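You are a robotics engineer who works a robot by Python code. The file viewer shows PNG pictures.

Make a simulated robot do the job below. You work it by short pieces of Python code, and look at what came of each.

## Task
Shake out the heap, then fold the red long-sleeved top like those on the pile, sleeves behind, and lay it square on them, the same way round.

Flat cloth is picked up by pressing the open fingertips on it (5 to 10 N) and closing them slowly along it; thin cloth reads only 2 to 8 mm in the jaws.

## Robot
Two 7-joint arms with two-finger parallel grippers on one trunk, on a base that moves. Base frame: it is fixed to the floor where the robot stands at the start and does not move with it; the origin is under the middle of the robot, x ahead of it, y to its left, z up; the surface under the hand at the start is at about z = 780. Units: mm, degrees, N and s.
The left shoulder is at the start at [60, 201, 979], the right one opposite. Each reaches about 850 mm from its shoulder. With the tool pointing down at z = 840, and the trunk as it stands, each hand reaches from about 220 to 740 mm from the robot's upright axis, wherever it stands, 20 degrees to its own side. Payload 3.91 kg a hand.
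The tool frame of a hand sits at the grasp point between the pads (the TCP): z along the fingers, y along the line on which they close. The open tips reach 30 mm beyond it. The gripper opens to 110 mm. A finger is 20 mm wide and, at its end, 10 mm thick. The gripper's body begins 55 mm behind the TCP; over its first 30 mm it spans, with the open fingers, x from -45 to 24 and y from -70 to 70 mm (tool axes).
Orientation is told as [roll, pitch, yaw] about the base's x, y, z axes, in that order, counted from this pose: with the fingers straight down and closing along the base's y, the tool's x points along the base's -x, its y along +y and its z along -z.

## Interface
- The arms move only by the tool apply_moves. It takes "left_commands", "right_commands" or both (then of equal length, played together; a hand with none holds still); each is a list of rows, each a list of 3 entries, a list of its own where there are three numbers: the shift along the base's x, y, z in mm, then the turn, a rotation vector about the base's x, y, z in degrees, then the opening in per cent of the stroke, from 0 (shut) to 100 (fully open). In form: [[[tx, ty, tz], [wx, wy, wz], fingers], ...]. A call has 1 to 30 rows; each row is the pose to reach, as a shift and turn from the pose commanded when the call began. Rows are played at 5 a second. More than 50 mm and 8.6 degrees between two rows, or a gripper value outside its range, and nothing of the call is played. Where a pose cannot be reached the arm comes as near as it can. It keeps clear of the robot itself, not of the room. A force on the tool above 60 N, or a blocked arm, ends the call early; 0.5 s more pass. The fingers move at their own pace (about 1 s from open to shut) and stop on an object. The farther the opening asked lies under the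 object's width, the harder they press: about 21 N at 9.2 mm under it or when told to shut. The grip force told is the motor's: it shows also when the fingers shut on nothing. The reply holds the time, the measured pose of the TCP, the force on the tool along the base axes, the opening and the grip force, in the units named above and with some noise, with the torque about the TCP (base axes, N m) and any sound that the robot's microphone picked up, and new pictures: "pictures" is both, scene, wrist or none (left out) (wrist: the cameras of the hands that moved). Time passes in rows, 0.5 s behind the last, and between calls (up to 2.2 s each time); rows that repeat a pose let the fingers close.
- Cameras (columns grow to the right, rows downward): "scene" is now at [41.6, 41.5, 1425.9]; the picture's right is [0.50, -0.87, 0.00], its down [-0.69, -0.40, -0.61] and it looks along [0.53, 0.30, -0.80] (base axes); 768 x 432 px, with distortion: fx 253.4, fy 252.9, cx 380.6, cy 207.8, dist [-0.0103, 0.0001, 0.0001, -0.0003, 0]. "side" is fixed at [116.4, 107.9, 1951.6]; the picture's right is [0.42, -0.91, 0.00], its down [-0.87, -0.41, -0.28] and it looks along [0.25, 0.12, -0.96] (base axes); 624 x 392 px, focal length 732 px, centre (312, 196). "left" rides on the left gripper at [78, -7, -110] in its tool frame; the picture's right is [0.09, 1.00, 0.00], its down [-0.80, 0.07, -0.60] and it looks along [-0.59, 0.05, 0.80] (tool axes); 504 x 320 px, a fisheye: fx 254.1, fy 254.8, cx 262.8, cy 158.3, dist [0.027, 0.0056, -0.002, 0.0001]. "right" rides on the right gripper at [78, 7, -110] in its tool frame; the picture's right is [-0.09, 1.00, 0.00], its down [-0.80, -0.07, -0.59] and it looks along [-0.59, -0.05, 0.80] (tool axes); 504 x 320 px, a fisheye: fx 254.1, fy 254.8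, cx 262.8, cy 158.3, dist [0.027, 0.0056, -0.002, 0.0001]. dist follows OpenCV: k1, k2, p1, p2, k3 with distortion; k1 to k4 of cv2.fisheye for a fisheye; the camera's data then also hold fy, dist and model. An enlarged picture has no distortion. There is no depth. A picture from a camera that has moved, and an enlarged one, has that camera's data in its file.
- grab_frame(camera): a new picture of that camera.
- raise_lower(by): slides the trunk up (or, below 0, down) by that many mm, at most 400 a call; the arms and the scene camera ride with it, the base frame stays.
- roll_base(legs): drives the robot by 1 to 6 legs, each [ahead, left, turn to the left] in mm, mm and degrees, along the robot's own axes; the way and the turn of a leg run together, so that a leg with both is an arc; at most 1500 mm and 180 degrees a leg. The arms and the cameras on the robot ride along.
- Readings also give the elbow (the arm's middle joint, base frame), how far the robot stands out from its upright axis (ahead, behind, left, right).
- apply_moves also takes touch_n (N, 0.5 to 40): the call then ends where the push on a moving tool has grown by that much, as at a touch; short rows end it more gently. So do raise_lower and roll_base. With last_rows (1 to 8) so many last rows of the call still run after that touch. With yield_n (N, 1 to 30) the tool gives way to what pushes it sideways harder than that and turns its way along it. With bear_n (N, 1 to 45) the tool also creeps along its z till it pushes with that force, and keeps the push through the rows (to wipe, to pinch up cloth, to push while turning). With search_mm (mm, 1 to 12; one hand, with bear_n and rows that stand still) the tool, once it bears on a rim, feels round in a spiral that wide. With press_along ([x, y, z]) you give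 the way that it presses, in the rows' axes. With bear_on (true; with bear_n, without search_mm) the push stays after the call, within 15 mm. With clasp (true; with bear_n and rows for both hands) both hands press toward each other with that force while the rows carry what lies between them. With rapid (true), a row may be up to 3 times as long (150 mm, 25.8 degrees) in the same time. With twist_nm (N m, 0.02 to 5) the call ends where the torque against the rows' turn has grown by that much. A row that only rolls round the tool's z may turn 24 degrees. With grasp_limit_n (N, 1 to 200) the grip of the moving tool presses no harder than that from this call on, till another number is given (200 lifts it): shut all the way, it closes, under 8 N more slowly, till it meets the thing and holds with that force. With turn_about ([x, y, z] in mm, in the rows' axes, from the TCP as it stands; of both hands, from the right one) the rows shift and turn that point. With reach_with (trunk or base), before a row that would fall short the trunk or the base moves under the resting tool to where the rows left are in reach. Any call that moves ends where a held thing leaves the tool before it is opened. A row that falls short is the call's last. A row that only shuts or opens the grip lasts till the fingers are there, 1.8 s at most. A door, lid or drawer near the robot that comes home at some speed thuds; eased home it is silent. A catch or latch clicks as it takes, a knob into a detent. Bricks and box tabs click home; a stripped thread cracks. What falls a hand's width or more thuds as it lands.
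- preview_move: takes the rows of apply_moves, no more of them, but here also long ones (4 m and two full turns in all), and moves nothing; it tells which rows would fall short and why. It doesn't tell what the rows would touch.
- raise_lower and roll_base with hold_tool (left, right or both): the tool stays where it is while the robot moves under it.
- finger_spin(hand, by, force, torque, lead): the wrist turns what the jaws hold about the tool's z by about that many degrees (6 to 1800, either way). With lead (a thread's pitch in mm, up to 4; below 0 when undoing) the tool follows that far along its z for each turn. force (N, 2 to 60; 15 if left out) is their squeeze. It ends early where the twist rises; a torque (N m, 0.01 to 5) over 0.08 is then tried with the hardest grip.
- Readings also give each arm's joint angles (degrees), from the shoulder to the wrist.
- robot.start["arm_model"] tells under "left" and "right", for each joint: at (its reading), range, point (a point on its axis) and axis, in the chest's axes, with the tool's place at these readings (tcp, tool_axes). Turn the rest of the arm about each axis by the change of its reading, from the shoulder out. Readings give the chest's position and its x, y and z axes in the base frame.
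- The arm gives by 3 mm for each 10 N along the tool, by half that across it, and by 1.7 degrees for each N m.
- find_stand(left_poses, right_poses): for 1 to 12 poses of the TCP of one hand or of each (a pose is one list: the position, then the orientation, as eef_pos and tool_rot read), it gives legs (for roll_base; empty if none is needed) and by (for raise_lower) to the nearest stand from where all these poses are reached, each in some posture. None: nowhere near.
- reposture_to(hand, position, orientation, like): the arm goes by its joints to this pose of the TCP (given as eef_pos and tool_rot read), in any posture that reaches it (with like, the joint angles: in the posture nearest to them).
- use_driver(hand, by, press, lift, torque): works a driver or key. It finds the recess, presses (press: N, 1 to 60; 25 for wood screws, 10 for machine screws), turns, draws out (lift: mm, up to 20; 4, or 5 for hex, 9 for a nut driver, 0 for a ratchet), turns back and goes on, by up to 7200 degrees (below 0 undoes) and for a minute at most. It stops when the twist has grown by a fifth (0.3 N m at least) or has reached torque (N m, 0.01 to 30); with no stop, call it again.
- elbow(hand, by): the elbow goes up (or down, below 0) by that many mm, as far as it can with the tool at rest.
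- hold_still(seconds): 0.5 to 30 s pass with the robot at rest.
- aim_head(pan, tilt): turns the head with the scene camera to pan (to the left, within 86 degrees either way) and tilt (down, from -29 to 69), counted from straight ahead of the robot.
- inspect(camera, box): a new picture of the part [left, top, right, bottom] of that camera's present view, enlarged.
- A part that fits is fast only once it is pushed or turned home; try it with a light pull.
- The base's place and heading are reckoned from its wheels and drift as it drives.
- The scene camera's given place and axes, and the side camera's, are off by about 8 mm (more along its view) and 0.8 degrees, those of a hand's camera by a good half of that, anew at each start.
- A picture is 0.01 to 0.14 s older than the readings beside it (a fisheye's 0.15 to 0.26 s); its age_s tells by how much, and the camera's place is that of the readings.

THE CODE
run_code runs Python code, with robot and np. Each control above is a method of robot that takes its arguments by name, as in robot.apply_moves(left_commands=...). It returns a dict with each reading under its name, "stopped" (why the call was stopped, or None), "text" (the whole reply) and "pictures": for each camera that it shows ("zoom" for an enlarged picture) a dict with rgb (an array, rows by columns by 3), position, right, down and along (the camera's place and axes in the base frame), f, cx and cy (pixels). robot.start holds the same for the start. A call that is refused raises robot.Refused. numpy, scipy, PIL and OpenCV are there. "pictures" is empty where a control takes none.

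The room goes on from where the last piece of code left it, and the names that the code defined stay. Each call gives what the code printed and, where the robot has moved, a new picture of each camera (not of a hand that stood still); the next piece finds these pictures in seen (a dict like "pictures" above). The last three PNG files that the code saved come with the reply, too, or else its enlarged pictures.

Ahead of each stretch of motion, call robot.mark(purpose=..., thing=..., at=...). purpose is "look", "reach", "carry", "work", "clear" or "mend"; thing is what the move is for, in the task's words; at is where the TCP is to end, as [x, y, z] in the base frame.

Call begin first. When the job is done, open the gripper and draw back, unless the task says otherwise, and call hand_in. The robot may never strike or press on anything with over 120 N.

Request:
begin()

```text
The code runs in /workdir/runs/start0.
clock: 0.0
left_eef_pos: [335.2, 366.6, 1111.5]
left_tool_rot: [0.0, 0.1, 0.0]
left_wrist_force: [0.0, 0.0, 0.0]
left_wrist_torque: [0.0, 0.0, 0.0]
left_width: 110.0
left_grasp_force: 0.1
left_joint angles: [8.7, -5.6, 0.7, 88.7, -19.8, 93.8, -9.9]
left_elbow: [27.0, 312.0, 1297.0]
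right_eef_pos: [302.9, 60.5, 1049.2]
right_tool_rot: [0.0, 0.0, 0.1]
right_wrist_force: [0.0, 0.0, 0.0]
right_wrist_torque: [0.0, 0.0, 0.0]
right_width: 110.0
right_grasp_force: 0.1
right_joint angles: [-50.3, 24.1, 5.7, 92.5, -13.6, 80.6, 60.0]
right_elbow: [148.0, -207.0, 1306.0]
trunk travel left (down, up): [-423.0, 167.0]
robot x, y, heading: [3.0, 1.0, -0.0]
stands out: [380.0, 290.0, 440.0, 300.0]
chest position: [1.0, 0.9, 979.0]
chest axes: [[1.0, 0.0, -0.001], [0.0, 1.0, -0.0009], [0.001, 0.0009, 1.0]]
head pan, tilt: [29.8, 52.6]
at 0 s; pictures: scene, right, left, side
```

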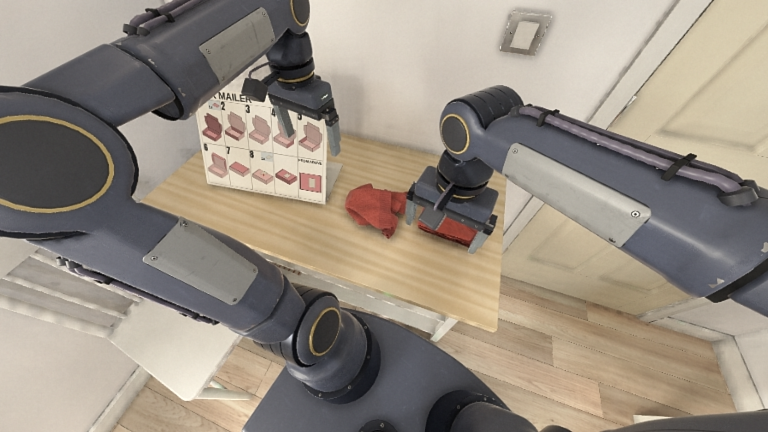

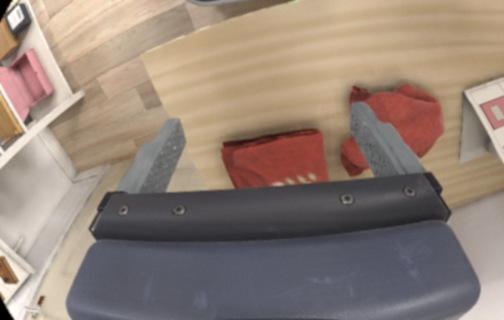

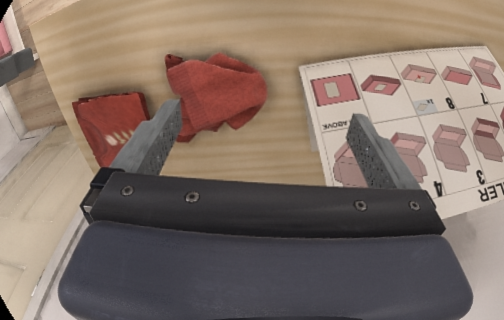

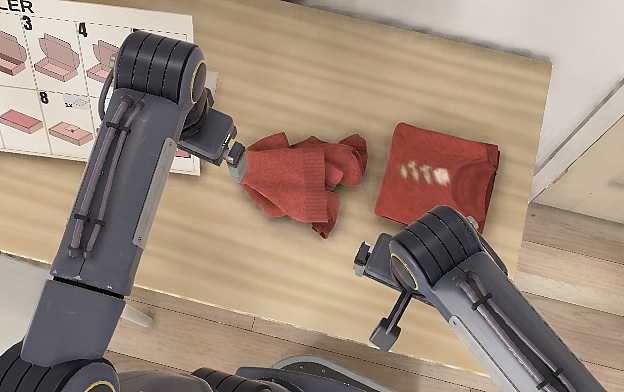

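```python
import os, cv2
from PIL import Image
print(robot.start.keys())
for k,p in robot.start['pictures'].items():
    print(k,{a:(b if a!='rgb' else b.shape) for a,b in p.items()})
print(robot.start['arm_model'])
r=robot.inspect(camera='side',box=[360,100,520,240])
print({a:(b if a!='rgb' else b.shape) for a,b in r['pictures']['zoom'].items()})
r2=robot.inspect(camera='side',box=[220,110,390,250])
r3=robot.inspect(camera='scene',box=[320,150,520,280])
```

```text
dict_keys(['stopped', 'text', 'clock', 'left_eef_pos', 'left_tool_rot', 'left_wrist_force', 'left_wrist_torque', 'left_width', 'left_grasp_force', 'left_joint angles', 'left_elbow', 'right_eef_pos', 'right_tool_rot', 'right_wrist_force', 'right_wrist_torque', 'right_width', 'right_grasp_force', 'right_joint angles', 'right_elbow', 'trunk travel left (down, up)', 'robot x, y, heading', 'stands out', 'chest position', 'chest axes', 'head pan, tilt', 'pictures', 'arm_model'])
scene {'position': array([  41.6,   41.5, 1425.9]), 'right': array([ 4.973e-01, -8.676e-01,  3.000e-04]), 'down': array([-0.6901, -0.3957, -0.606 ]), 'along': array([ 0.5258,  0.3012, -0.7955]), 'f': 253.4, 'cx': 380.6, 'cy': 207.8, 'fy': 252.9, 'dist': array([-0.0103,  0.0001,  0.0001, -0.0003,  0.    ]), 'model': 'radial', 'age_s': 0.05, 'rgb': (432, 768, 3)}
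right {'position': array([ 224.8,   67.5, 1159.9]), 'right': array([0.0882, 0.9961, 0.    ]), 'down': array([ 0.8015, -0.071 ,  0.5938]), 'along': array([ 0.5915, -0.0524, -0.8046]), 'f': 254.1, 'cx': 262.8, 'cy': 158.3, 'fy': 254.8, 'dist': array([ 0.027 ,  0.0056, -0.002 ,  0.0001]), 'model': 'fisheye', 'age_s': 0.19, 'rgb': (320, 504, 3)}
left {'position': array([ 256.7,  359.7, 1220.5]), 'right': array([-8.580e-02,  9.963e-01, -7.000e-04]), 'down': array([0.8021, 0.0696, 0.5932]), 'along': array([ 0.5911,  0.0503, -0.8051]), 'f': 254.1, 'cx': 262.8, 'cy': 158.3, 'fy': 254.8, 'dist': array([ 0.027 ,  0.0056, -0.002 ,  0.0001]), 'model': 'fisheye', 'age_s': 0.163, 'rgb': (320, 504, 3)}
side {'position': array([ 116.4,  107.9, 1951.6]), 'right': array([ 0.4249, -0.9052,  0.    ]), 'down': array([-0.869 , -0.4079, -0.2802]), 'along': array([ 0.2536,  0.1191, -0.9599]), 'f': 731.5, 'cx': 312.0, 'cy': 196.0, 'age_s': 0.047, 'rgb': (392, 624, 3)}
{'left': {'at': [8.74, -5.61, 0.7, 88.7, -19.83, 93.75, -9.94], 'range': [[-129.0, 129.0], [-84.0, 118.0], [-147.0, 147.0], [2.0, 152.0], [-164.0, 164.0], [-115.0, 115.0], [-172.0, 172.0]], 'point': [[59.2, 145.5, -150.8], [59.0, 200.5, 0.5], [49.1, 233.6, 95.8], [26.0, 310.9, 318.2], [124.1, 328.0, 324.9], [332.7, 364.4, 339.1], [332.7, 364.5, 269.1]], 'axis': [[-0.001, 0.3421, 0.9397], [-0.1516, 0.9288, -0.3383], [0.0977, -0.3265, -0.9402], [-0.1395, 0.9308, -0.3377], [-0.9829, -0.1716, -0.0667], [-0.172, 0.9851, 0.0008], [-0.0012, -0.001, 1.0]], 'slides': [False, False, False, False, False, False, False], 'tcp': [332.9, 364.6, 134.1], 'tool_axes': [[-1.0, 0.0006, -0.0012], [0.0006, 1.0, 0.001], [0.0012, 0.001, -1.0]]}, 'right': {'at': [-50.3, 24.1, 5.69, 92.52, -13.61, 80.55, 60.01], 'range': [[-129.0, 129.0], [-84.0, 118.0], [-147.0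, 147.0], [2.0, 152.0], [-164.0, 164.0], [-115.0, 115.0], [-172.0, 172.0]], 'point': [[59.2, -147.0, -151.0], [59.0, -202.3, 0.1], [85.3, -204.2, 98.0], [146.8, -208.6, 326.4], [196.0, -123.2, 310.3], [300.4, 58.3, 276.1], [300.5, 58.4, 206.1]], 'axis': [[0.001, 0.3437, -0.9391], [-0.7696, 0.5999, 0.2188], [0.2598, -0.0188, 0.9655], [-0.8236, 0.5177, 0.2317], [0.4922, 0.8554, -0.1615], [-0.8668, 0.4987, -0.0006], [0.0019, 0.0021, -1.0]], 'slides': [False, False, False, False, False, False, False], 'tcp': [300.8, 58.7, 71.1], 'tool_axes': [[-1.0, -0.0014, -0.0019], [-0.0014, 1.0, 0.0021], [0.0019, 0.0021, -1.0]]}}
{'position': array([ 116.4,  107.9, 1951.6]), 'right': array([ 0.4249, -0.9052,  0.    ]), 'down': array([-0.869 , -0.4079, -0.2802]), 'along': array([ 0.2536,  0.1191, -0.9599]), 'f': 2048.1, 'cx': -46.4, 'cy': 268.8, 'age_s': 0.047, 'rgb': (392, 624, 3)}
at 0 s; pictures: 002_zoom.png, 003_zoom.png, 004_zoom.png
```

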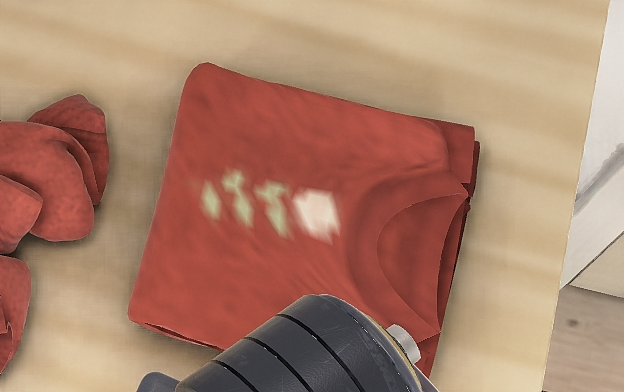

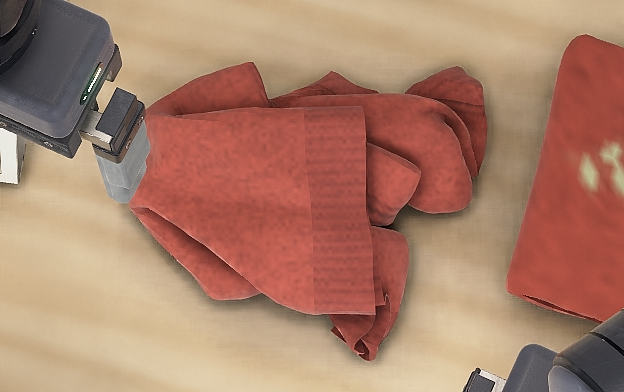

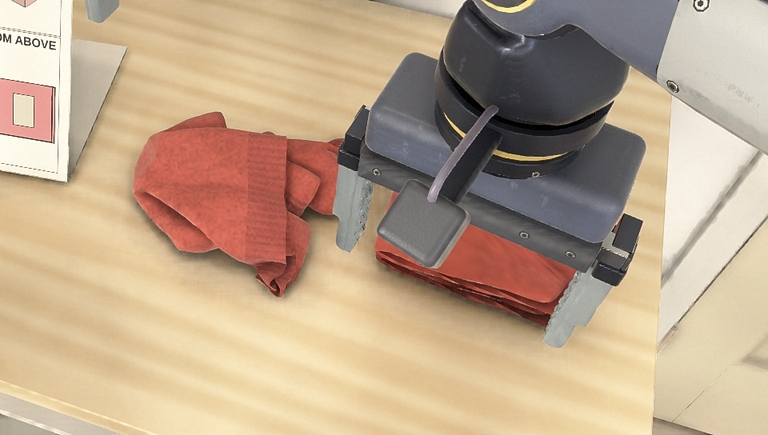

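```python
def proj(p,P):
    P=np.asarray(P,float); d=P-p['position']
    x=d@p['right']; y=d@p['down']; z=d@p['along']
    fx=p['f']; fy=p.get('fy',fx)
    m=p.get('model')
    if m=='fisheye':
        r=np.hypot(x,y); th=np.arctan2(r,z); k=p['dist']
        td=th*(1+k[0]*th**2+k[1]*th**4+k[2]*th**6+k[3]*th**8)
        s=td/np.maximum(r,1e-9)
        return np.stack([fx*x*s+p['cx'],fy*y*s+p['cy']],-1)
    z=np.where(z>1e-3,z,1e-3)
    a=x/z;b=y/z
    if m=='radial':
        k1,k2,p1,p2,k3=p['dist']; r2=a*a+b*b; f=1+k1*r2+k2*r2*r2+k3*r2**3
        a,b=a*f+2*p1*a*b+p2*(r2+2*a*a), b*f+p1*(r2+2*b*b)+2*p2*a*b
    return np.stack([fx*a+p['cx'],fy*b+p['cy']],-1)
def ray(p,u,v):
    fx=p['f']; fy=p.get('fy',fx); m=p.get('model')
    a=(u-p['cx'])/fx; b=(v-p['cy'])/fy
    if m=='fisheye':
        td=np.hypot(a,b); k=p['dist']; th=td
        for i in range(20): th=td/(1+k[0]*th**2+k[1]*th**4+k[2]*th**6+k[3]*th**8)
        s=np.sin(th)/max(td,1e-9); d=np.array([a*s,b*s,np.cos(th)])
    else:
        if m=='radial':
            K=np.array([[fx,0,p['cx']],[0,fy,p['cy']],[0,0,1]])
            a,b=cv2.undistortPoints(np.array([[[u,v]]],float),K,np.array(p['dist'],float))[0,0]
        d=np.array([a,b,1.])
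    d=d[0]*p['right']+d[1]*p['down']+d[2]*p['along']
    return d/np.linalg.norm(d)
def bp(p,u,v,z=780):
    d=ray(p,u,v); return p['position']+d*(z-p['position'][2])/d[2]
def tri(obs):
    A=np.zeros((3,3));b=np.zeros(3)
    for p,u,v in obs:
        d=ray(p,u,v);M=np.eye(3)-np.outer(d,d);A+=M;b+=M@p['position']
    X=np.linalg.solve(A,b)
    return X,[float(np.linalg.norm(np.cross(X-p['position'],ray(p,u,v)))) for p,u,v in obs]
def ortho(p,xr=(150,850),yr=(-250,1000),z=780,s=1.0,grid=100,fn=None):
    # up = +x, left = +y
    xs=np.arange(xr[1],xr[0],-1/s); ys=np.arange(yr[1],yr[0],-1/s)
    X,Y=np.meshgrid(xs,ys,indexing='ij')
    uv=proj(p,np.stack([X,Y,np.full_like(X,z)],-1)).astype(np.float32)
    im=cv2.remap(np.ascontiguousarray(p['rgb']),uv[...,0],uv[...,1],cv2.INTER_CUBIC)
    if grid:
        ov=im.copy()
        for x in range(int(np.ceil(xr[0]/grid)*grid),int(xr[1]),grid):
            r=int(round((xr[1]-x)*s)); cv2.line(ov,(0,r),(im.shape[1],r),(0,0,255),1); cv2.putText(im,str(x),(2,r-2),0,0.4,(0,0,255),1);cv2.putText(ov,str(x),(2,r-2),0,0.4,(0,0,255),1)
        for y in range(int(np.ceil(yr[0]/grid)*grid),int(yr[1]),grid):
            c=int(round((yr[1]-y)*s)); cv2.line(ov,(c,0),(c,im.shape[0]),(0,0,255),1); cv2.putText(im,str(y),(c+2,12),0,0.4,(0,0,255),1);cv2.putText(ov,str(y),(c+2,12),0,0.4,(0,0,255),1)
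        im=cv2.addWeighted(im,0.65,ov,0.35,0)
    if fn: Image.fromarray(im).save(fn)
    return im
S0=robot.start['pictures']
ortho(S0['scene'],xr=(100,900),yr=(-300,1150),s=0.8,fn='o_scene.png')
ortho(S0['side'],xr=(100,900),yr=(-300,1150),s=0.8,fn='o_side.png')
ortho(S0['left'],xr=(100,900),yr=(-300,1150),s=0.8,fn='o_left.png');
```

```text
at 0 s; pictures: o_scene.png, o_side.png, o_left.png
```

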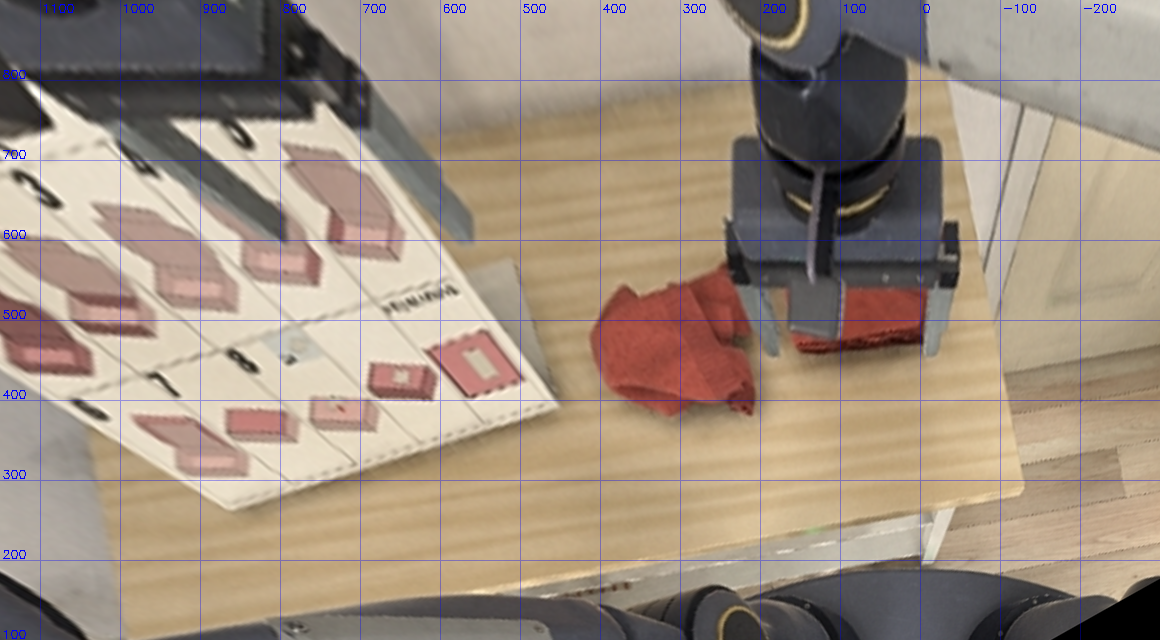

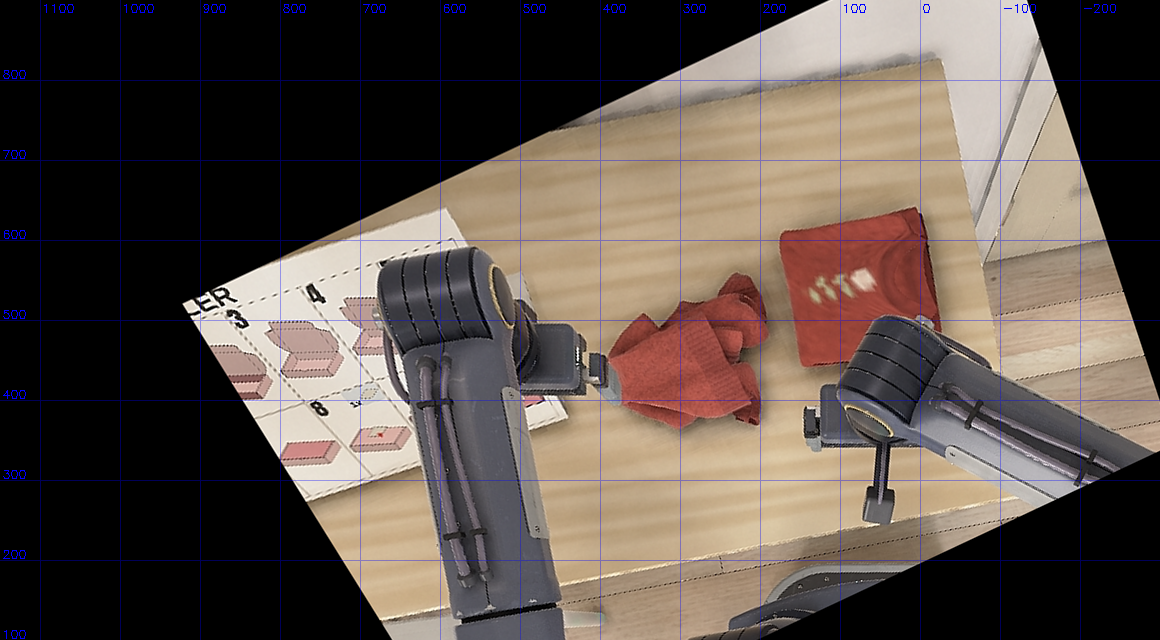

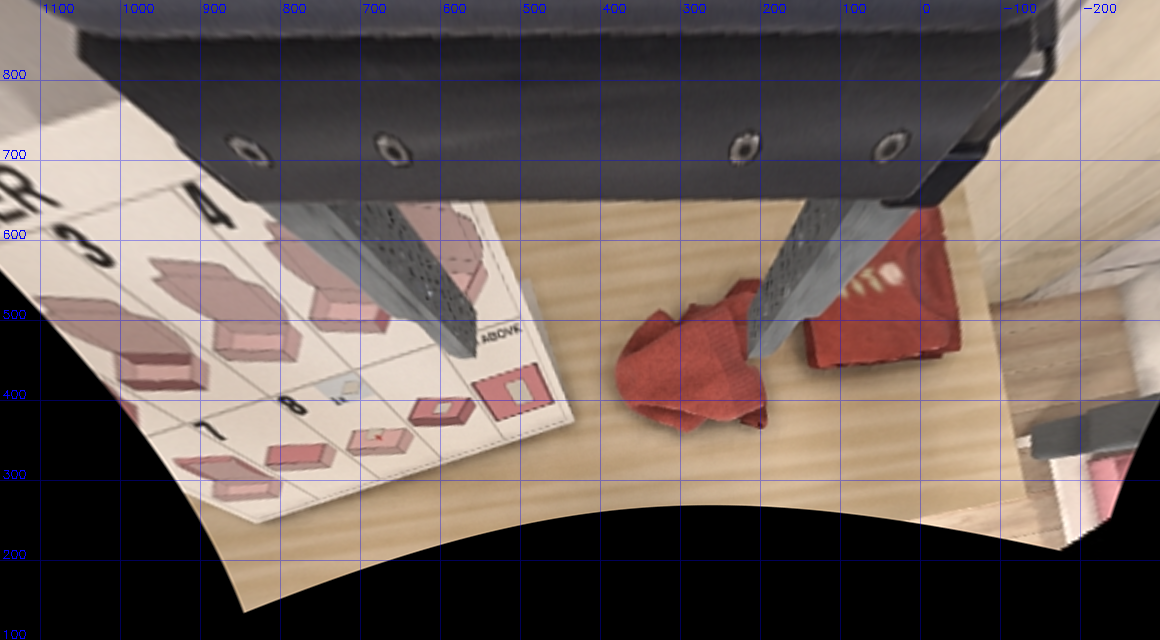

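```python
z1=robot.inspect(camera='right',box=[210,110,340,195])['pictures']['zoom']
z2=robot.inspect(camera='left',box=[55,80,175,175])['pictures']['zoom']
z3=robot.inspect(camera='scene',box=[405,200,495,255])['pictures']['zoom']
```

```text
at 0 s; pictures: 005_zoom.png, 006_zoom.png, 007_zoom.png
```

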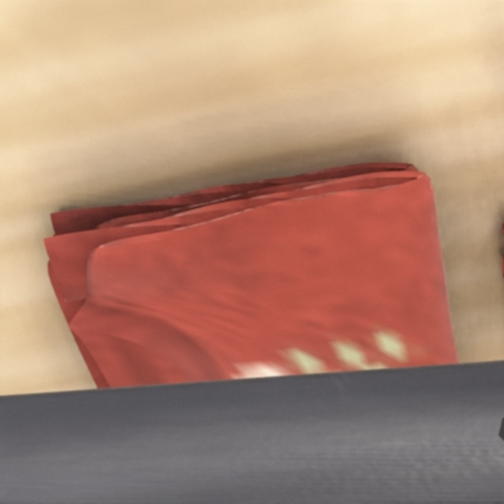

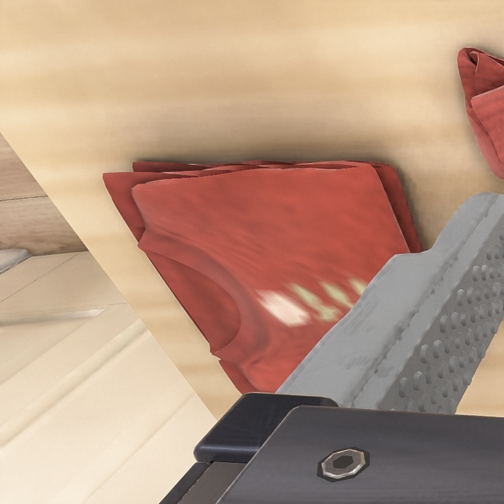

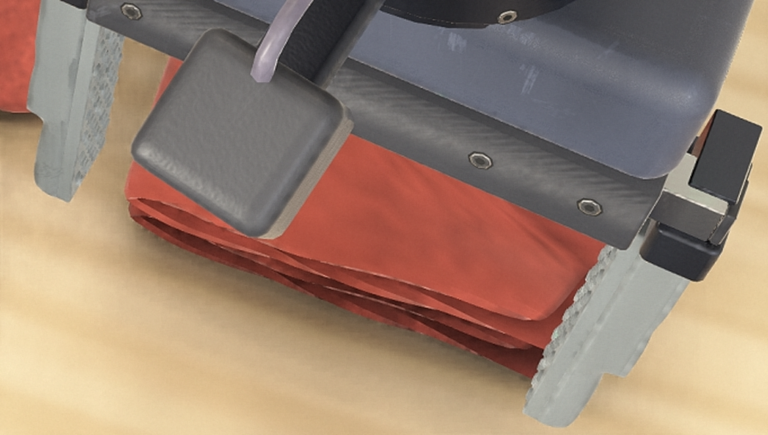

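```python
z4=robot.inspect(camera='right',box=[325,75,465,185])['pictures']['zoom']
z5=robot.inspect(camera='left',box=[145,45,285,150])['pictures']['zoom']
z6=robot.inspect(camera='scene',box=[335,175,425,245])['pictures']['zoom']
```

```text
at 0 s; pictures: 008_zoom.png, 009_zoom.png, 010_zoom.png
```

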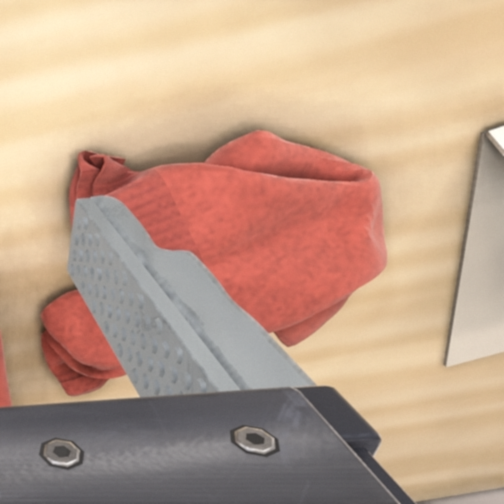

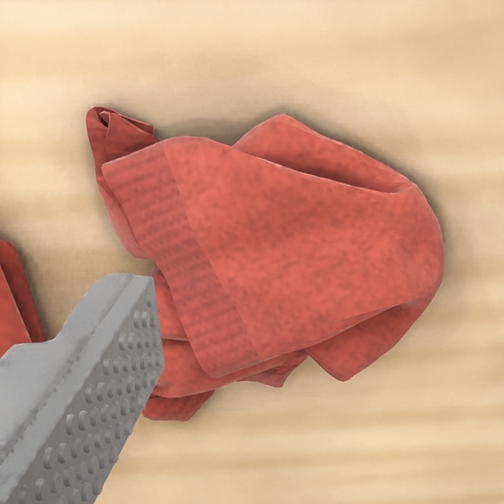

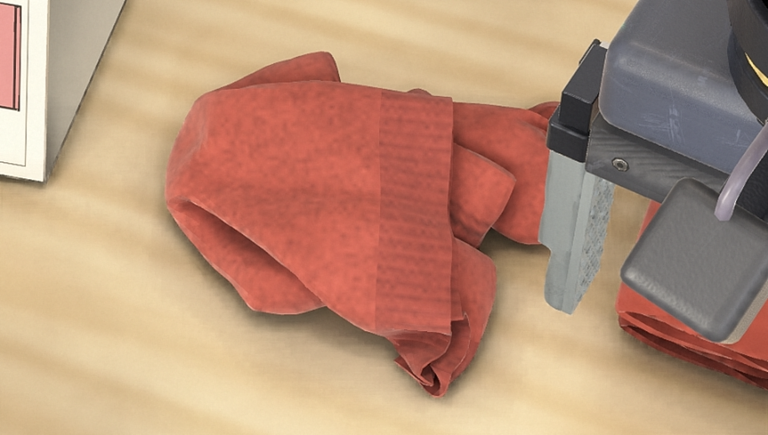

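```python
z7=robot.inspect(camera='side',box=[280,180,370,245])['pictures']['zoom']
z8=robot.inspect(camera='side',box=[280,125,375,190])['pictures']['zoom']
z9=robot.inspect(camera='left',box=[155,48,215,108])['pictures']['zoom']
zs_pile=r['pictures']['zoom']; zs_heap=r2['pictures']['zoom']
print('hem near',tri([(zs_heap,375,314),(z5,102,166),(z6,451,334)]))
print('hem far',tri([(zs_heap,364,107),(z5,212,377),(z6,453,98)]))
print('crumple tip',tri([(zs_heap,368,360),(z5,92,107),(z6,440,398),(z4,84,151)]))
print('pile corner',tri([(zs_pile,129,318),(z1,428,177),(z2,374,167)]))
print('collar near',tri([(zs_pile,441,331),(z1,71,328),(z2,139,243)]))
print('collar far',tri([(zs_pile,469,195),(z2,219,358)]))
print('sign bottom right',tri([(S0['side'],200,175),(S0['left'],299,66),(S0['scene'],325,204),(S0['right'],464,91)]))
```

```text
hem near (array([386.961358  , 208.99887401, 819.34485802]), [1.486315622728546, 4.676570739642606, 4.513490087015263])
hem far (array([485.2859928 , 262.37545127, 851.58713236]), [1.7772508720554776, 7.433633404233689, 5.965273896126694])
crumple tip (array([366.18388088, 200.81747326, 795.98194383]), [1.053817117722432, 4.491872973536506, 5.796454987693783, 4.0754800988485185])
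pile corner (array([432.95739957, 144.60181552, 813.92555359]), [0.7193769021083657, 3.522368137933075, 3.509863083995746])
collar near (array([500.53359295, -19.34219551, 812.83353663]), [1.9159201636524066, 4.063092177332115, 5.852966836109497])
collar far (array([589.74157341,  -5.56189847, 804.54689433]), [0.13150095743935028, 0.1315009574394773])
sign bottom right (array([375.74777284, 433.10442754, 794.51969331]), [2.199715744661777, 6.0505698511750685, 9.040357788218925, 6.510724139042851])
at 0 s; pictures: 011_zoom.png, 012_zoom.png, 013_zoom.png
```

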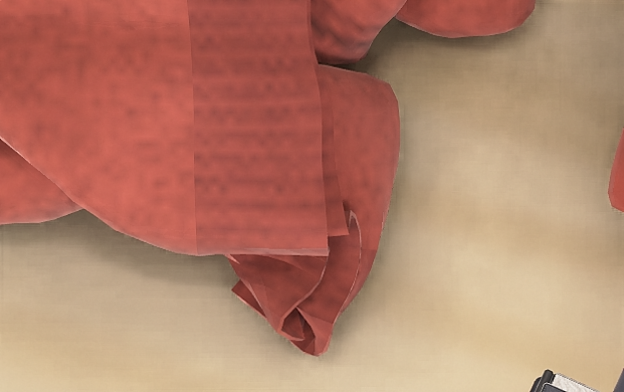

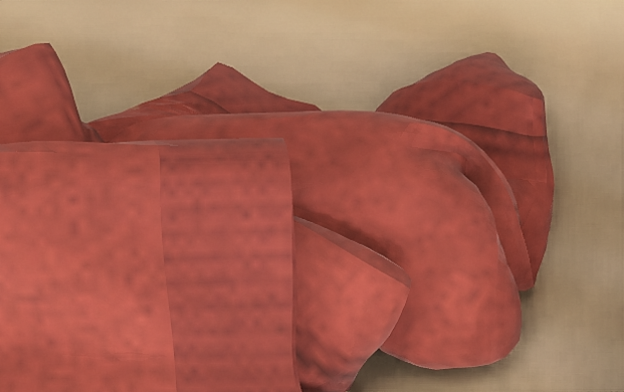

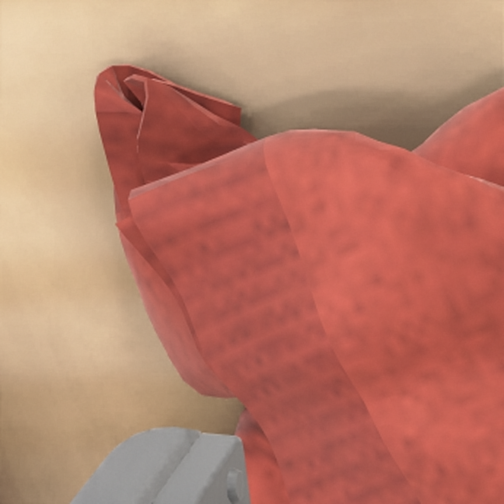

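```python
sd=S0['side']; sc=S0['scene']
print('table FR corner',bp(sc,497,332),bp(S0['right'],141,54))
print('table far R',bp(sd,552,62))
print('front edge',bp(sd,0,251),bp(sd,300,327),bp(sd,500,378), bp(sc,300,263))
print('right edge',bp(sd,535,160),bp(sd,515,280))
print('far edge',bp(sd,290,2),bp(sd,420,31))
print('foot',bp(sd,150,322,0),bp(sd,150,322,30))
print('base',bp(sd,280,358,250),bp(sd,350,360,250))
za=robot.inspect(camera='scene',box=[0,200,400,432])
zb=robot.inspect(camera='side',box=[0,230,460,392])
zc=robot.inspect(camera='scene',box=[130,60,370,230])
```

```text
table FR corner [ 286.46111169 -132.40588829  780.        ] [ 284.1670543  -130.50339236  780.        ]
table far R [828.45323499 -25.13543265 780.        ]
front edge [124.79966473 674.63091119 780.        ] [221.95820781 178.53971834 780.        ] [ 283.20652244 -136.78182363  780.        ] [192.36957276 383.23596788 780.        ]
right edge [643.80495861 -61.47752639 780.        ] [ 437.29618725 -103.42533863  780.        ]
far edge [739.89505623 444.59725213 780.        ] [785.82008582 209.10992411 780.        ]
foot [135.40229163 590.50901188   0.        ] [135.11018835 583.09034496  30.        ]
base [187.26653501 221.72915562 250.        ] [250.91089242  75.66677437 250.        ]
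at 0 s; pictures: 014_zoom.png, 015_zoom.png, 016_zoom.png
```

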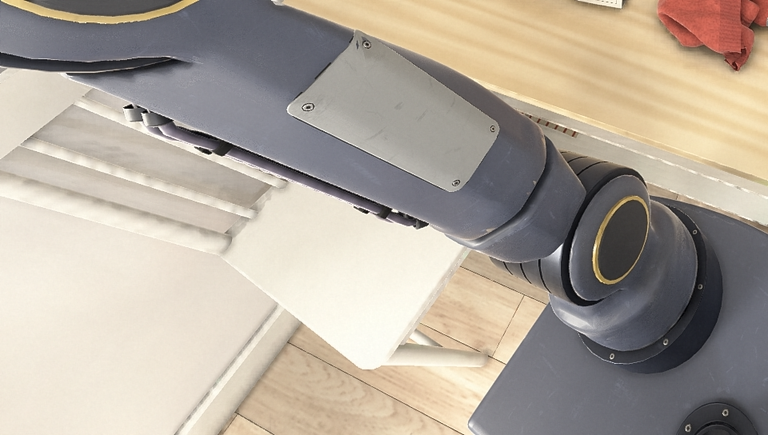

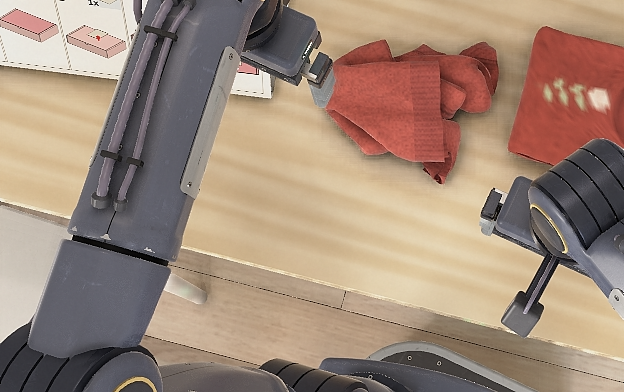

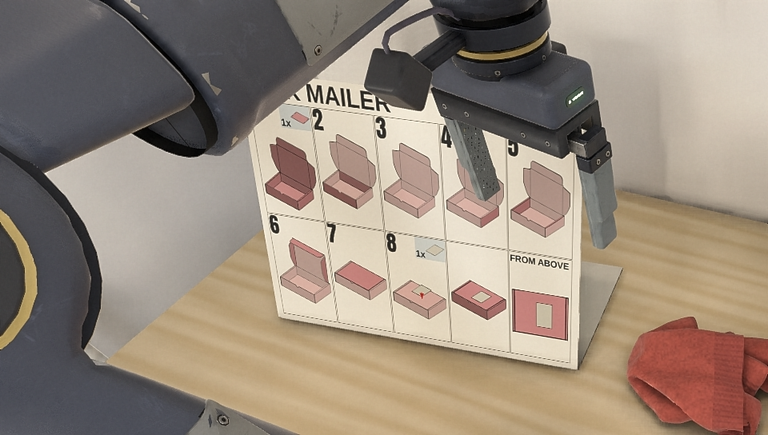

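```python
za_=za['pictures']['zoom']; zc_=zc['pictures']['zoom']; zb_=zb['pictures']['zoom']
print('chair leg',bp(za_,488,358,0),'seat corners',bp(za_,365,368,450),bp(za_,465,250,450), bp(sd,0,255,450))
print('sign bl',bp(zc_,277,319),'br',bp(zc_,578,368),'base back',bp(zc_,622,267), bp(z4,445,365))
# top right corner of sign from side camera, assuming it stands over its foot
for z in (1000,1040,1080,1100): print(z,bp(sd,192,15,z),bp(zc_,583,130,z))
print('chest front',[bp(sd,350,375,z) for z in (780,830)],[bp(sc,450,352,z) for z in (780,830)])
print('chest corner',[bp(za_,468,425,z) for z in (780,830)])
```

```text
chair leg [-236.13618949  552.8533382     0.        ] seat corners [-260.99979467  560.66630745  450.        ] [-51.87365702 556.80903957 450.        ] [119.88625917 829.71809402 450.        ]
sign bl [257.74693096 859.15108445 780.        ] br [394.08714152 449.98189132 780.        ] base back [577.24108086 509.33960378 780.        ] [561.72143633 495.33689009 780.        ]
1000 [ 542.65765289  501.6797796  1000.        ] [ 566.20327039  526.37699584 1000.        ]
1040 [ 524.7401391   485.12745596 1040.        ] [ 516.9331816   480.83794951 1040.        ]
1080 [ 506.82262532  468.57513231 1080.        ] [ 467.66309281  435.29890318 1080.        ]
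1100 [ 497.86386843  460.29897048 1100.        ] [ 443.02804842  412.52938001 1100.        ]
chest front [array([188.19762268,  76.30209107, 780.        ]), array([185.13353841,  77.65058497, 830.        ])] [array([192.85471656, -51.26810915, 780.        ]), array([181.14588264, -44.08680328, 830.        ])]
chest corner [array([-134.93879923,  248.20095688,  780.        ]), array([-121.27268999,  232.19995387,  830.        ])]
at 0 s; pictures: none, as the robot has not moved
```

```python
from scipy.spatial.transform import Rotation as Rot, Slerp
from scipy.interpolate import PchipInterpolator
TH=11.1
O=np.array([285.,-132.]); ev=np.array([np.cos(np.radians(TH)),np.sin(np.radians(TH))]); eu=np.array([-ev[1],ev[0]])
def W(u,v,z): 
    q=O+u*eu+v*ev; return np.array([q[0],q[1],z],float)
def T(P):
    P=np.asarray(P,float); d=P[:2]-O; return np.round(np.array([d@eu,d@ev,P[2]]),1)
R0=np.diag([-1.,1,-1])
def RR(roll=0,pitch=0,yaw=0): return Rot.from_euler('xyz',[roll,pitch,yaw],degrees=True)
def axes(R): return R.as_matrix()@R0
last=robot.start
def pose(h): return np.array(last[h+'_eef_pos'],float), RR(*last[h+'_tool_rot'])
def show(r):
    global last
    last=r
    print('t',r['clock'],'stopped',r['stopped'])
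    for h in ('left','right'):
        print(h,np.round(r[h+'_eef_pos'],1),'T',T(r[h+'_eef_pos']),'rot',r[h+'_tool_rot'],'w',r[h+'_width'],'g',r[h+'_grasp_force'],'F',r[h+'_wrist_force'],'q',r[h+'_joint angles'],'elb',r[h+'_elbow'])
    print('base',r['robot x, y, heading'],'chest',r['chest position'])
def orthoT(p,ur=(-30,800),vr=(-60,580),z=780,s=1.2,grid=50,fn=None,pts=None):
    vs=np.arange(vr[1],vr[0],-1/s); us=np.arange(ur[1],ur[0],-1/s)
    V,U=np.meshgrid(vs,us,indexing='ij')
    X=O[0]+U*eu[0]+V*ev[0]; Y=O[1]+U*eu[1]+V*ev[1]
    uv=proj(p,np.stack([X,Y,np.full_like(X,z)],-1)).astype(np.float32)
    im=cv2.remap(np.ascontiguousarray(p['rgb']),uv[...,0],uv[...,1],cv2.INTER_CUBIC)
    if grid:
        ov=im.copy()
        for x in range(int(np.ceil(vr[0]/grid)*grid),int(vr[1]),grid):
            r=int(round((vr[1]-x)*s)); cv2.line(ov,(0,r),(im.shape[1],r),(0,0,255),1)
            for q in (im,ov): cv2.putText(q,str(x),(2,r-2),0,0.4,(0,0,255),1)
        for y in range(int(np.ceil(ur[0]/grid)*grid),int(ur[1]),grid):
            c=int(round((ur[1]-y)*s)); cv2.line(ov,(c,0),(c,im.shape[0]),(0,0,255),1)
            for q in (im,ov): cv2.putText(q,str(y),(c+2,12),0,0.4,(0,0,255),1)
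        im=cv2.addWeighted(im,0.75,ov,0.25,0)
    if pts:
        for (u,v) in pts: cv2.drawMarker(im,(int(round((ur[1]-u)*s)),int(round((vr[1]-v)*s))),(0,255,0),cv2.MARKER_CROSS,10,1)
    if fn: Image.fromarray(im).save(fn)
    return im
tgt=W(320,-245,0); d=tgt[:2]-np.array([3,1.])
print(tgt,d)
# arc: way and turn run together
a=np.radians(TH); Mx=np.array([[np.sin(a)/a,-(1-np.cos(a))/a],[(1-np.cos(a))/a,np.sin(a)/a]])
leg=np.linalg.solve(Mx,d); print(leg)
robot.mark(purpose='reach',thing='heap (red long-sleeved top)',at=[387,209,830])
r=robot.roll_base(legs=[[float(leg[0]),float(leg[1]),TH]]); show(r)
```

```text
[-17.02373197 134.84577068   0.        ] [-20.02373197 133.84577068]
[ -6.99599124 135.36649889]
t 1.7 stopped None
left [ 235.5  561.4 1111.4] T [ 690.    84.9 1111.4] rot [-0.1, 0.1, 11.2] w 110.0 g 0.2 F [0.2, 0.0, 0.2] q [8.8, -5.6, 0.6, 88.6, -19.8, 93.8, -10.0] elb [-55.0, 447.0, 1297.0]
right [ 263.7  254.6 1049.3] T [ 383.5   53.5 1049.3] rot [-0.1, 0.1, 11.3] w 110.0 g 0.0 F [0.0, -0.1, 0.1] q [-50.3, 24.2, 5.7, 92.4, -13.6, 80.7, 60.0] elb [164.0, -38.0, 1305.0]
base [-23.8, 130.4, 11.0] chest [-21.1, 137.3, 979.0]
at 2 s; pictures: scene, right, left, side
```

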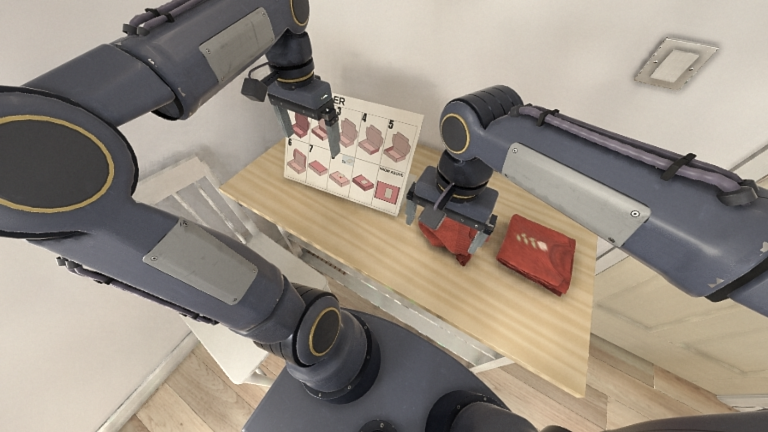

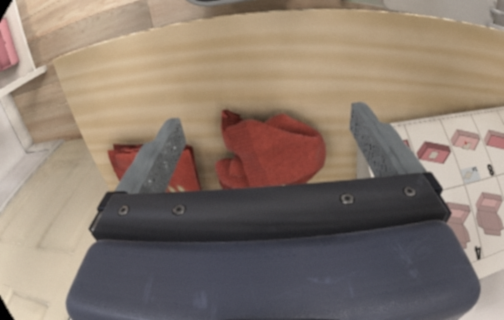

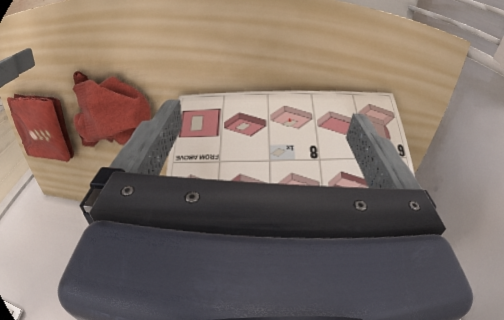

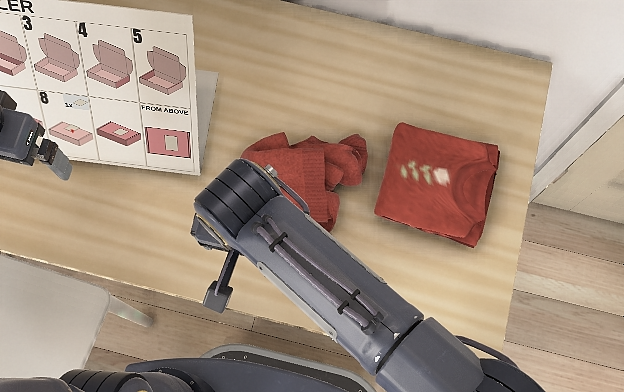

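```python
S1=dict(seen)
p1=robot.inspect(camera='side',box=[350,110,520,260])['pictures']['zoom']
p2=robot.inspect(camera='scene',box=[485,205,595,305])['pictures']['zoom']
p3=robot.inspect(camera='right',box=[205,95,335,195])['pictures']['zoom']
```

```text
at 2 s; pictures: 019_zoom.png, 020_zoom.png, 021_zoom.png
```

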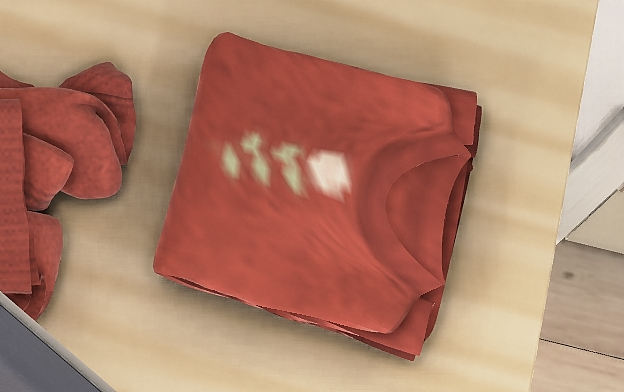

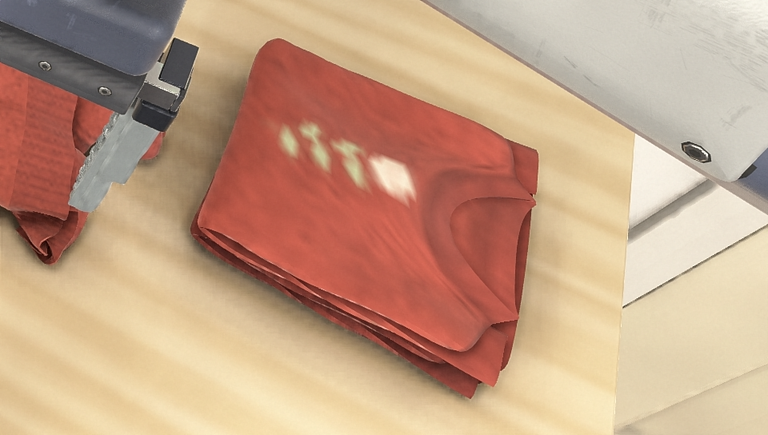

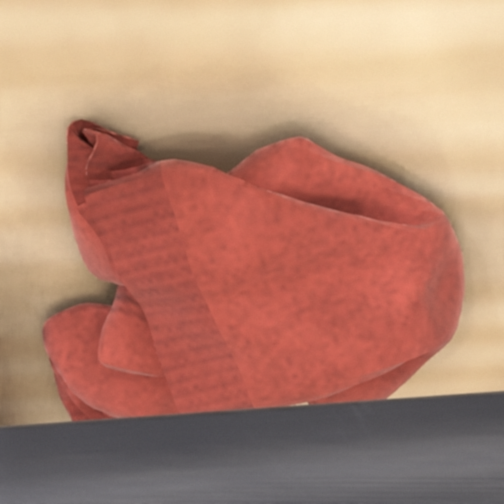

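```python
from scipy.optimize import least_squares
CAMS=['side','scene','left','right']
def corr(p,cam,X,drift=None):
    i=CAMS.index(cam); c=X[6*i:6*i+6]
    M=np.stack([p['right'],p['down'],p['along']],1)
    U_,_,Vt=np.linalg.svd(M); M=U_@Vt
    q=dict(p); pos=p['position']+M@c[:3]; M=M@Rot.from_rotvec(np.radians(c[3:])).as_matrix()
    if drift is not None:
        Rz=Rot.from_euler('z',drift[2],degrees=True).as_matrix(); pos=Rz@pos+np.array([drift[0],drift[1],0]); M=Rz@M
    q['position']=pos; q['right'],q['down'],q['along']=M.T
    return q
# obs: name, picture, cam, stand, u, v   (world = frame as told at stand 1)
OBS=[]
def ob(n,*L):
    for p,cam,st,u,v in L: OBS.append((n,p,cam,st,u,v))
ob('A',(z5,'left',0,102,166),(z6,'scene',0,451,334),(z7,'side',1,328,250),(z9,'left',0,129,192),(p2,'scene',1,67,219),(p3,'right',1,85,196))
ob('B',(z6,'scene',0,453,98),(z8,'side',1,286,139))
ob('C',(z7,'side',1,197,254),(z9,'left',0,266,142),(p3,'right',1,160,163),(z6,'scene',0,376,333))
ob('E',(z1,'right',0,71,328),(z2,'left',0,139,243),(p1,'side',1,444,285),(p2,'scene',1,519,320))
ob('F',(z2,'left',0,219,358),(p1,'side',1,471,155),(p2,'scene',1,536,201))
ob('G',(z1,'right',0,44,238),(z2,'left',0,103,173),(p1,'side',1,418,353),(p2,'scene',1,495,386))
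ob('H',(z1,'right',0,50,213),(z2,'left',0,132,162),(p2,'scene',1,472,398))
ob('I',(S1['side'],'side',1,200,175),(zc_,'scene',0,578,368),(S0['left'],'left',0,299,66),(S1['left'],'left',1,183,94),(z4,'right',0,489,129),(S1['scene'],'scene',1,397,216))
ob('J',(zc_,'scene',0,622,267),(z4,'right',0,445,365),(S1['side'],'side',1,218,72))
ob('K',(S0['scene'],'scene',0,497,332),(S0['right'],'right',0,141,54),(S1['scene'],'scene',1,586,398),(S1['right'],'right',1,52,59))
ob('M',(S1['side'],'side',1,192,15),(S1['scene'],'scene',1,424,115))
ob('N',(zc_,'scene',0,277,319),(S1['scene'],'scene',1,284,178),(S1['left'],'left',1,393,93),(S0['left'],'left',0,485,44))
ob('P',(S1['scene'],'scene',1,219,188),(S1['left'],'left',1,470,43))
ob('Q',(p1,'side',1,476,93),(p2,'scene',1,538,150))
ob('Rr',(p1,'side',1,154,268),(p2,'scene',1,198,226),(z1,'right',0,428,177),(z2,'left',0,374,167))
KNOWN={}
def solve(ztab=None):
    names=sorted(set(o[0] for o in OBS if o[0] not in KNOWN))
    P0=[tri([(o[1],o[4],o[5]) for o in OBS if o[0]==n])[0] for n in names]
    x0=np.concatenate([np.zeros(27),np.ravel(P0)])
    def res(x):
        out=[]; P={n:x[27+3*i:30+3*i] for i,n in enumerate(names)}; P.update(KNOWN)
        for n,p,cam,st,u,v in OBS:
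            q=corr(p,cam,x,x[24:27] if st==0 else None)
            sig=max(1.5,0.5*p['f']/254) if p['f']>800 or (cam!='side' and p['f']>300) else 1.0
            out+=list((proj(q,P[n])-[u,v])/sig)
        for i,(a,b) in enumerate([(6,.6),(6,.6),(3.5,.35),(3.5,.35)]):
            out+=list(x[6*i:6*i+3]/a)+list(x[6*i+3:6*i+6]/b)
        out+=list(x[24:27]/[4,4,.4])
        out+=[(P['K'][2]-P['P'][2])/1,(P['K'][2]+1-P['J'][2])/1.5,(P['K'][2]-(ztab or 780))/(0.5 if ztab else 5)]
        return np.array(out)
    s=least_squares(res,x0,loss='soft_l1')
    return s.x,{n:s.x[27+3*i:30+3*i] for i,n in enumerate(names)},s.fun
XC,PT,fun=solve()
print(np.round(XC[:24].reshape(4,6),2),np.round(XC[24:27],2))
for n in PT: print(n,np.round(PT[n],1),T(PT[n]))
print(np.round(np.hypot(*fun[:2*len(OBS)].reshape(-1,2).T),1))
def C(p,cam): return corr(p,cam,XC)
orthoT(C(p1,'side'),ur=(30,280),vr=(160,400),z=PT['E'][2],s=3,grid=20,fn='pile.png');
```

```text
[[ 0.05  0.23  0.62  0.    0.06 -0.09]
 [ 0.07  5.69  7.1  -0.39  0.1  -0.34]
 [ 1.04  4.5  -2.87 -0.14 -0.09 -0.03]
 [-1.05 -0.79 -0.45  0.08 -0.01  0.03]] [-0.02  2.33 -0.05]
A [390.9 207.8 807.2] [313.  169.4 807.2]
B [492.  263.2 837. ] [348.  279.2 837. ]
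C [377.7 238.7 799.8] [345.9 162.3 799.8]
E [500.7 -18.6 814.6] [ 69.8 233.5 814.6]
F [592.8  -4.7 808.9] [ 65.6 326.6 808.9]
G [453.8 -22.3 811. ] [ 75.1 186.8 811. ]
H [456.1 -23.1 786.5] [ 73.9 188.8 786.5]
I [378.3 438.  780.9] [541.4 201.3 780.9]
J [562.  497.7 778.5] [564.6 393.1 778.5]
K [ 282.6 -132.7  777.7] [-2.000e-01 -2.500e+00  7.777e+02]
M [ 524.6  484.  1039.8] [ 558.4  353.7 1039.8]
N [248.  833.7 781.6] [954.8 149.6 781.6]
P [ 77.7 959.2 777.7] [1110.7    6.6  777.7]
Q [627.    6.7 813.1] [ 70.2 362.3 813.1]
Rr [435.3 144.9 813. ] [242.8 200.8 813. ]
[0.3 0.7 0.1 0.5 0.7 1.3 0.  0.1 0.5 1.4 0.8 0.8 1.5 1.5 0.8 0.5 1.  1.6
 0.4 0.6 0.1 0.7 0.6 0.4 0.1 0.6 0.5 2.2 0.7 2.7 0.4 1.  0.4 0.3 0.4 0.2
 1.3 2.2 0.3 0.1 0.1 0.5 1.  0.8 0.6 0.2 0.2 0.1 0.1 0.1 0.6 0.7 0.4]
at 2 s; pictures: pile.png
```

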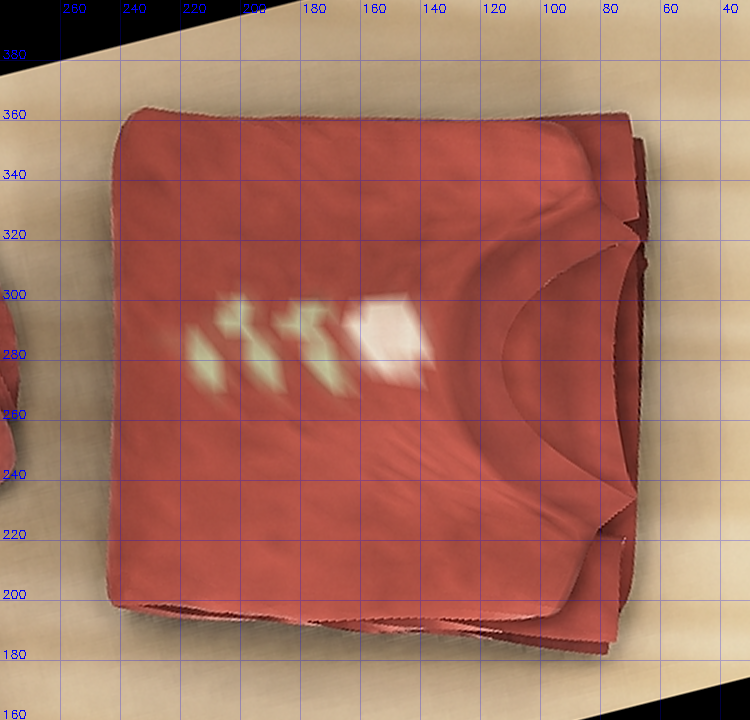

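```python
OPEN={'left':100.,'right':100.}
def ease(s): return s*s*(3-2*s)
def path(h,wps,n=None,v=150.,w=32.,start=None,easing=True):
    """wps: list of (pos,Rot or None,opening mm or None[,time weight]); smooth curve through them"""
    p0,r0=start or pose(h)
    P=[p0];Rs=[r0];G=[OPEN[h]]
    for wp in wps:
        P.append(np.array(wp[0],float) if wp[0] is not None else P[-1]); Rs.append(wp[1] if wp[1] is not None else Rs[-1]); G.append(wp[2]/1.1 if wp[2] is not None else G[-1])
    seg=[]
    for i in range(len(wps)):
        d=max(np.linalg.norm(P[i+1]-P[i])/v,np.degrees((Rs[i+1]*Rs[i].inv()).magnitude())/w,0.05)
        seg.append(wps[i][3] if len(wps[i])>3 else d)
    t=np.concatenate([[0],np.cumsum(seg)])
    return dict(t=t/t[-1],T=t[-1],P=np.array(P),R=Rot.concatenate(Rs),G=np.array(G),p0=p0,r0=r0,easing=easing)
def trap(s,a=0.22):
    vm=1/(1-a)
    return np.where(s<a,vm*s*s/(2*a),np.where(s>1-a,1-vm*(1-s)**2/(2*a),vm*(s-a/2)))
def rows(pa,n):
    s=np.arange(1,n+1)/n
    if pa['easing']: s=np.clip(trap(s),0,1)
    Pp=PchipInterpolator(pa['t'],pa['P'])(s) if len(pa['t'])>2 else pa['P'][0]+np.outer(s,pa['P'][1]-pa['P'][0])
    Rr=Slerp(pa['t'],pa['R'])(s); Gg=np.interp(s,pa['t'],pa['G'])
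    out=[]; prev=np.zeros(3)
    for i in range(n):
        rv=(Rr[i]*pa['r0'].inv()).as_rotvec(degrees=True)
        out.append([[round(float(a),2) for a in Pp[i]-pa['p0']],[round(float(a),2) for a in rv],round(float(np.clip(Gg[i],0,100)),1)])
    return out
def okrows(R_,lim=1):
    pp=np.zeros(3);rr=Rot.identity()
    for a,b,c in R_:
        r_=Rot.from_rotvec(b,degrees=True)
        if np.linalg.norm(np.array(a)-pp)>49*lim or np.degrees((r_*rr.inv()).magnitude())>8.4*lim: return False
        pp=np.array(a);rr=r_
    return True
def build(left=None,right=None,n=None,hold=0,**kw):
    pas={h:path(h,w_,**kw) for h,w_ in (('left',left),('right',right)) if w_}
    n=n or max(2,int(np.ceil(max(p['T'] for p in pas.values())*5*1.15)))
    while True:
        Rw={h:rows(p,n) for h,p in pas.items()}
        if all(okrows(x) for x in Rw.values()): break
        n+=1
    for h in Rw: Rw[h]+= [Rw[h][-1]]*hold
    return {h+'_commands':x for h,x in Rw.items()}
def play(cmd,**kw):
    r=robot.apply_moves(**cmd,**kw)
    for k,x in cmd.items(): OPEN[k.split('_')[0]]=x[-1][2]
    show(r)
    extra=[l for l in r['text'].split('\n') if not any(l.startswith(a) for a in ('left_','right_','clock','trunk','robot x','stands','chest','head'))]
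    if extra: print(extra)
    return r
def prev(cmd):
    print('rows',len(list(cmd.values())[0]),robot.preview_move(**cmd)['text'])
def go(left=None,right=None,n=None,hold=0,v=150.,w=32.,easing=True,**kw):
    return play(build(left,right,n,hold,v=v,w=w,easing=easing),**kw)
def Y(a,roll=0,pitch=0): return RR(roll,pitch,TH+a)
tg=W(328,176,868)
cmd=build(right=[(tg,Y(12),45)])
prev(cmd)
robot.mark(purpose='reach',thing='hem corner of the red top',at=list(map(float,tg)))
r=play(cmd)
```

```text
rows 9 every row is in reach
t 4.9 stopped None
left [ 235.9  560.6 1111.7] T [ 689.1   85.2 1111.7] rot [-0.1, 0.1, 11.1] w 110.0 g 0.0 F [0.3, 0.0, 0.3] q [8.8, -5.7, 0.7, 88.7, -19.8, 93.8, -10.0] elb [-56.0, 447.0, 1297.0]
right [393.8 222.3 868.2] T [326.7 175.  868.2] rot [0.0, 0.1, 22.8] w 44.2 g 0.1 F [0.0, 0.1, 0.2] q [-31.3, 41.2, 0.7, 97.8, -21.7, 53.9, 35.1] elb [259.0, 8.0, 1258.0]
base [-23.7, 130.2, 11.0] chest [-20.6, 136.9, 979.0]
["right joints allow a turn about the tool's z of: [200.0, -240.0]"]
at 5 s; pictures: scene, right, side
```

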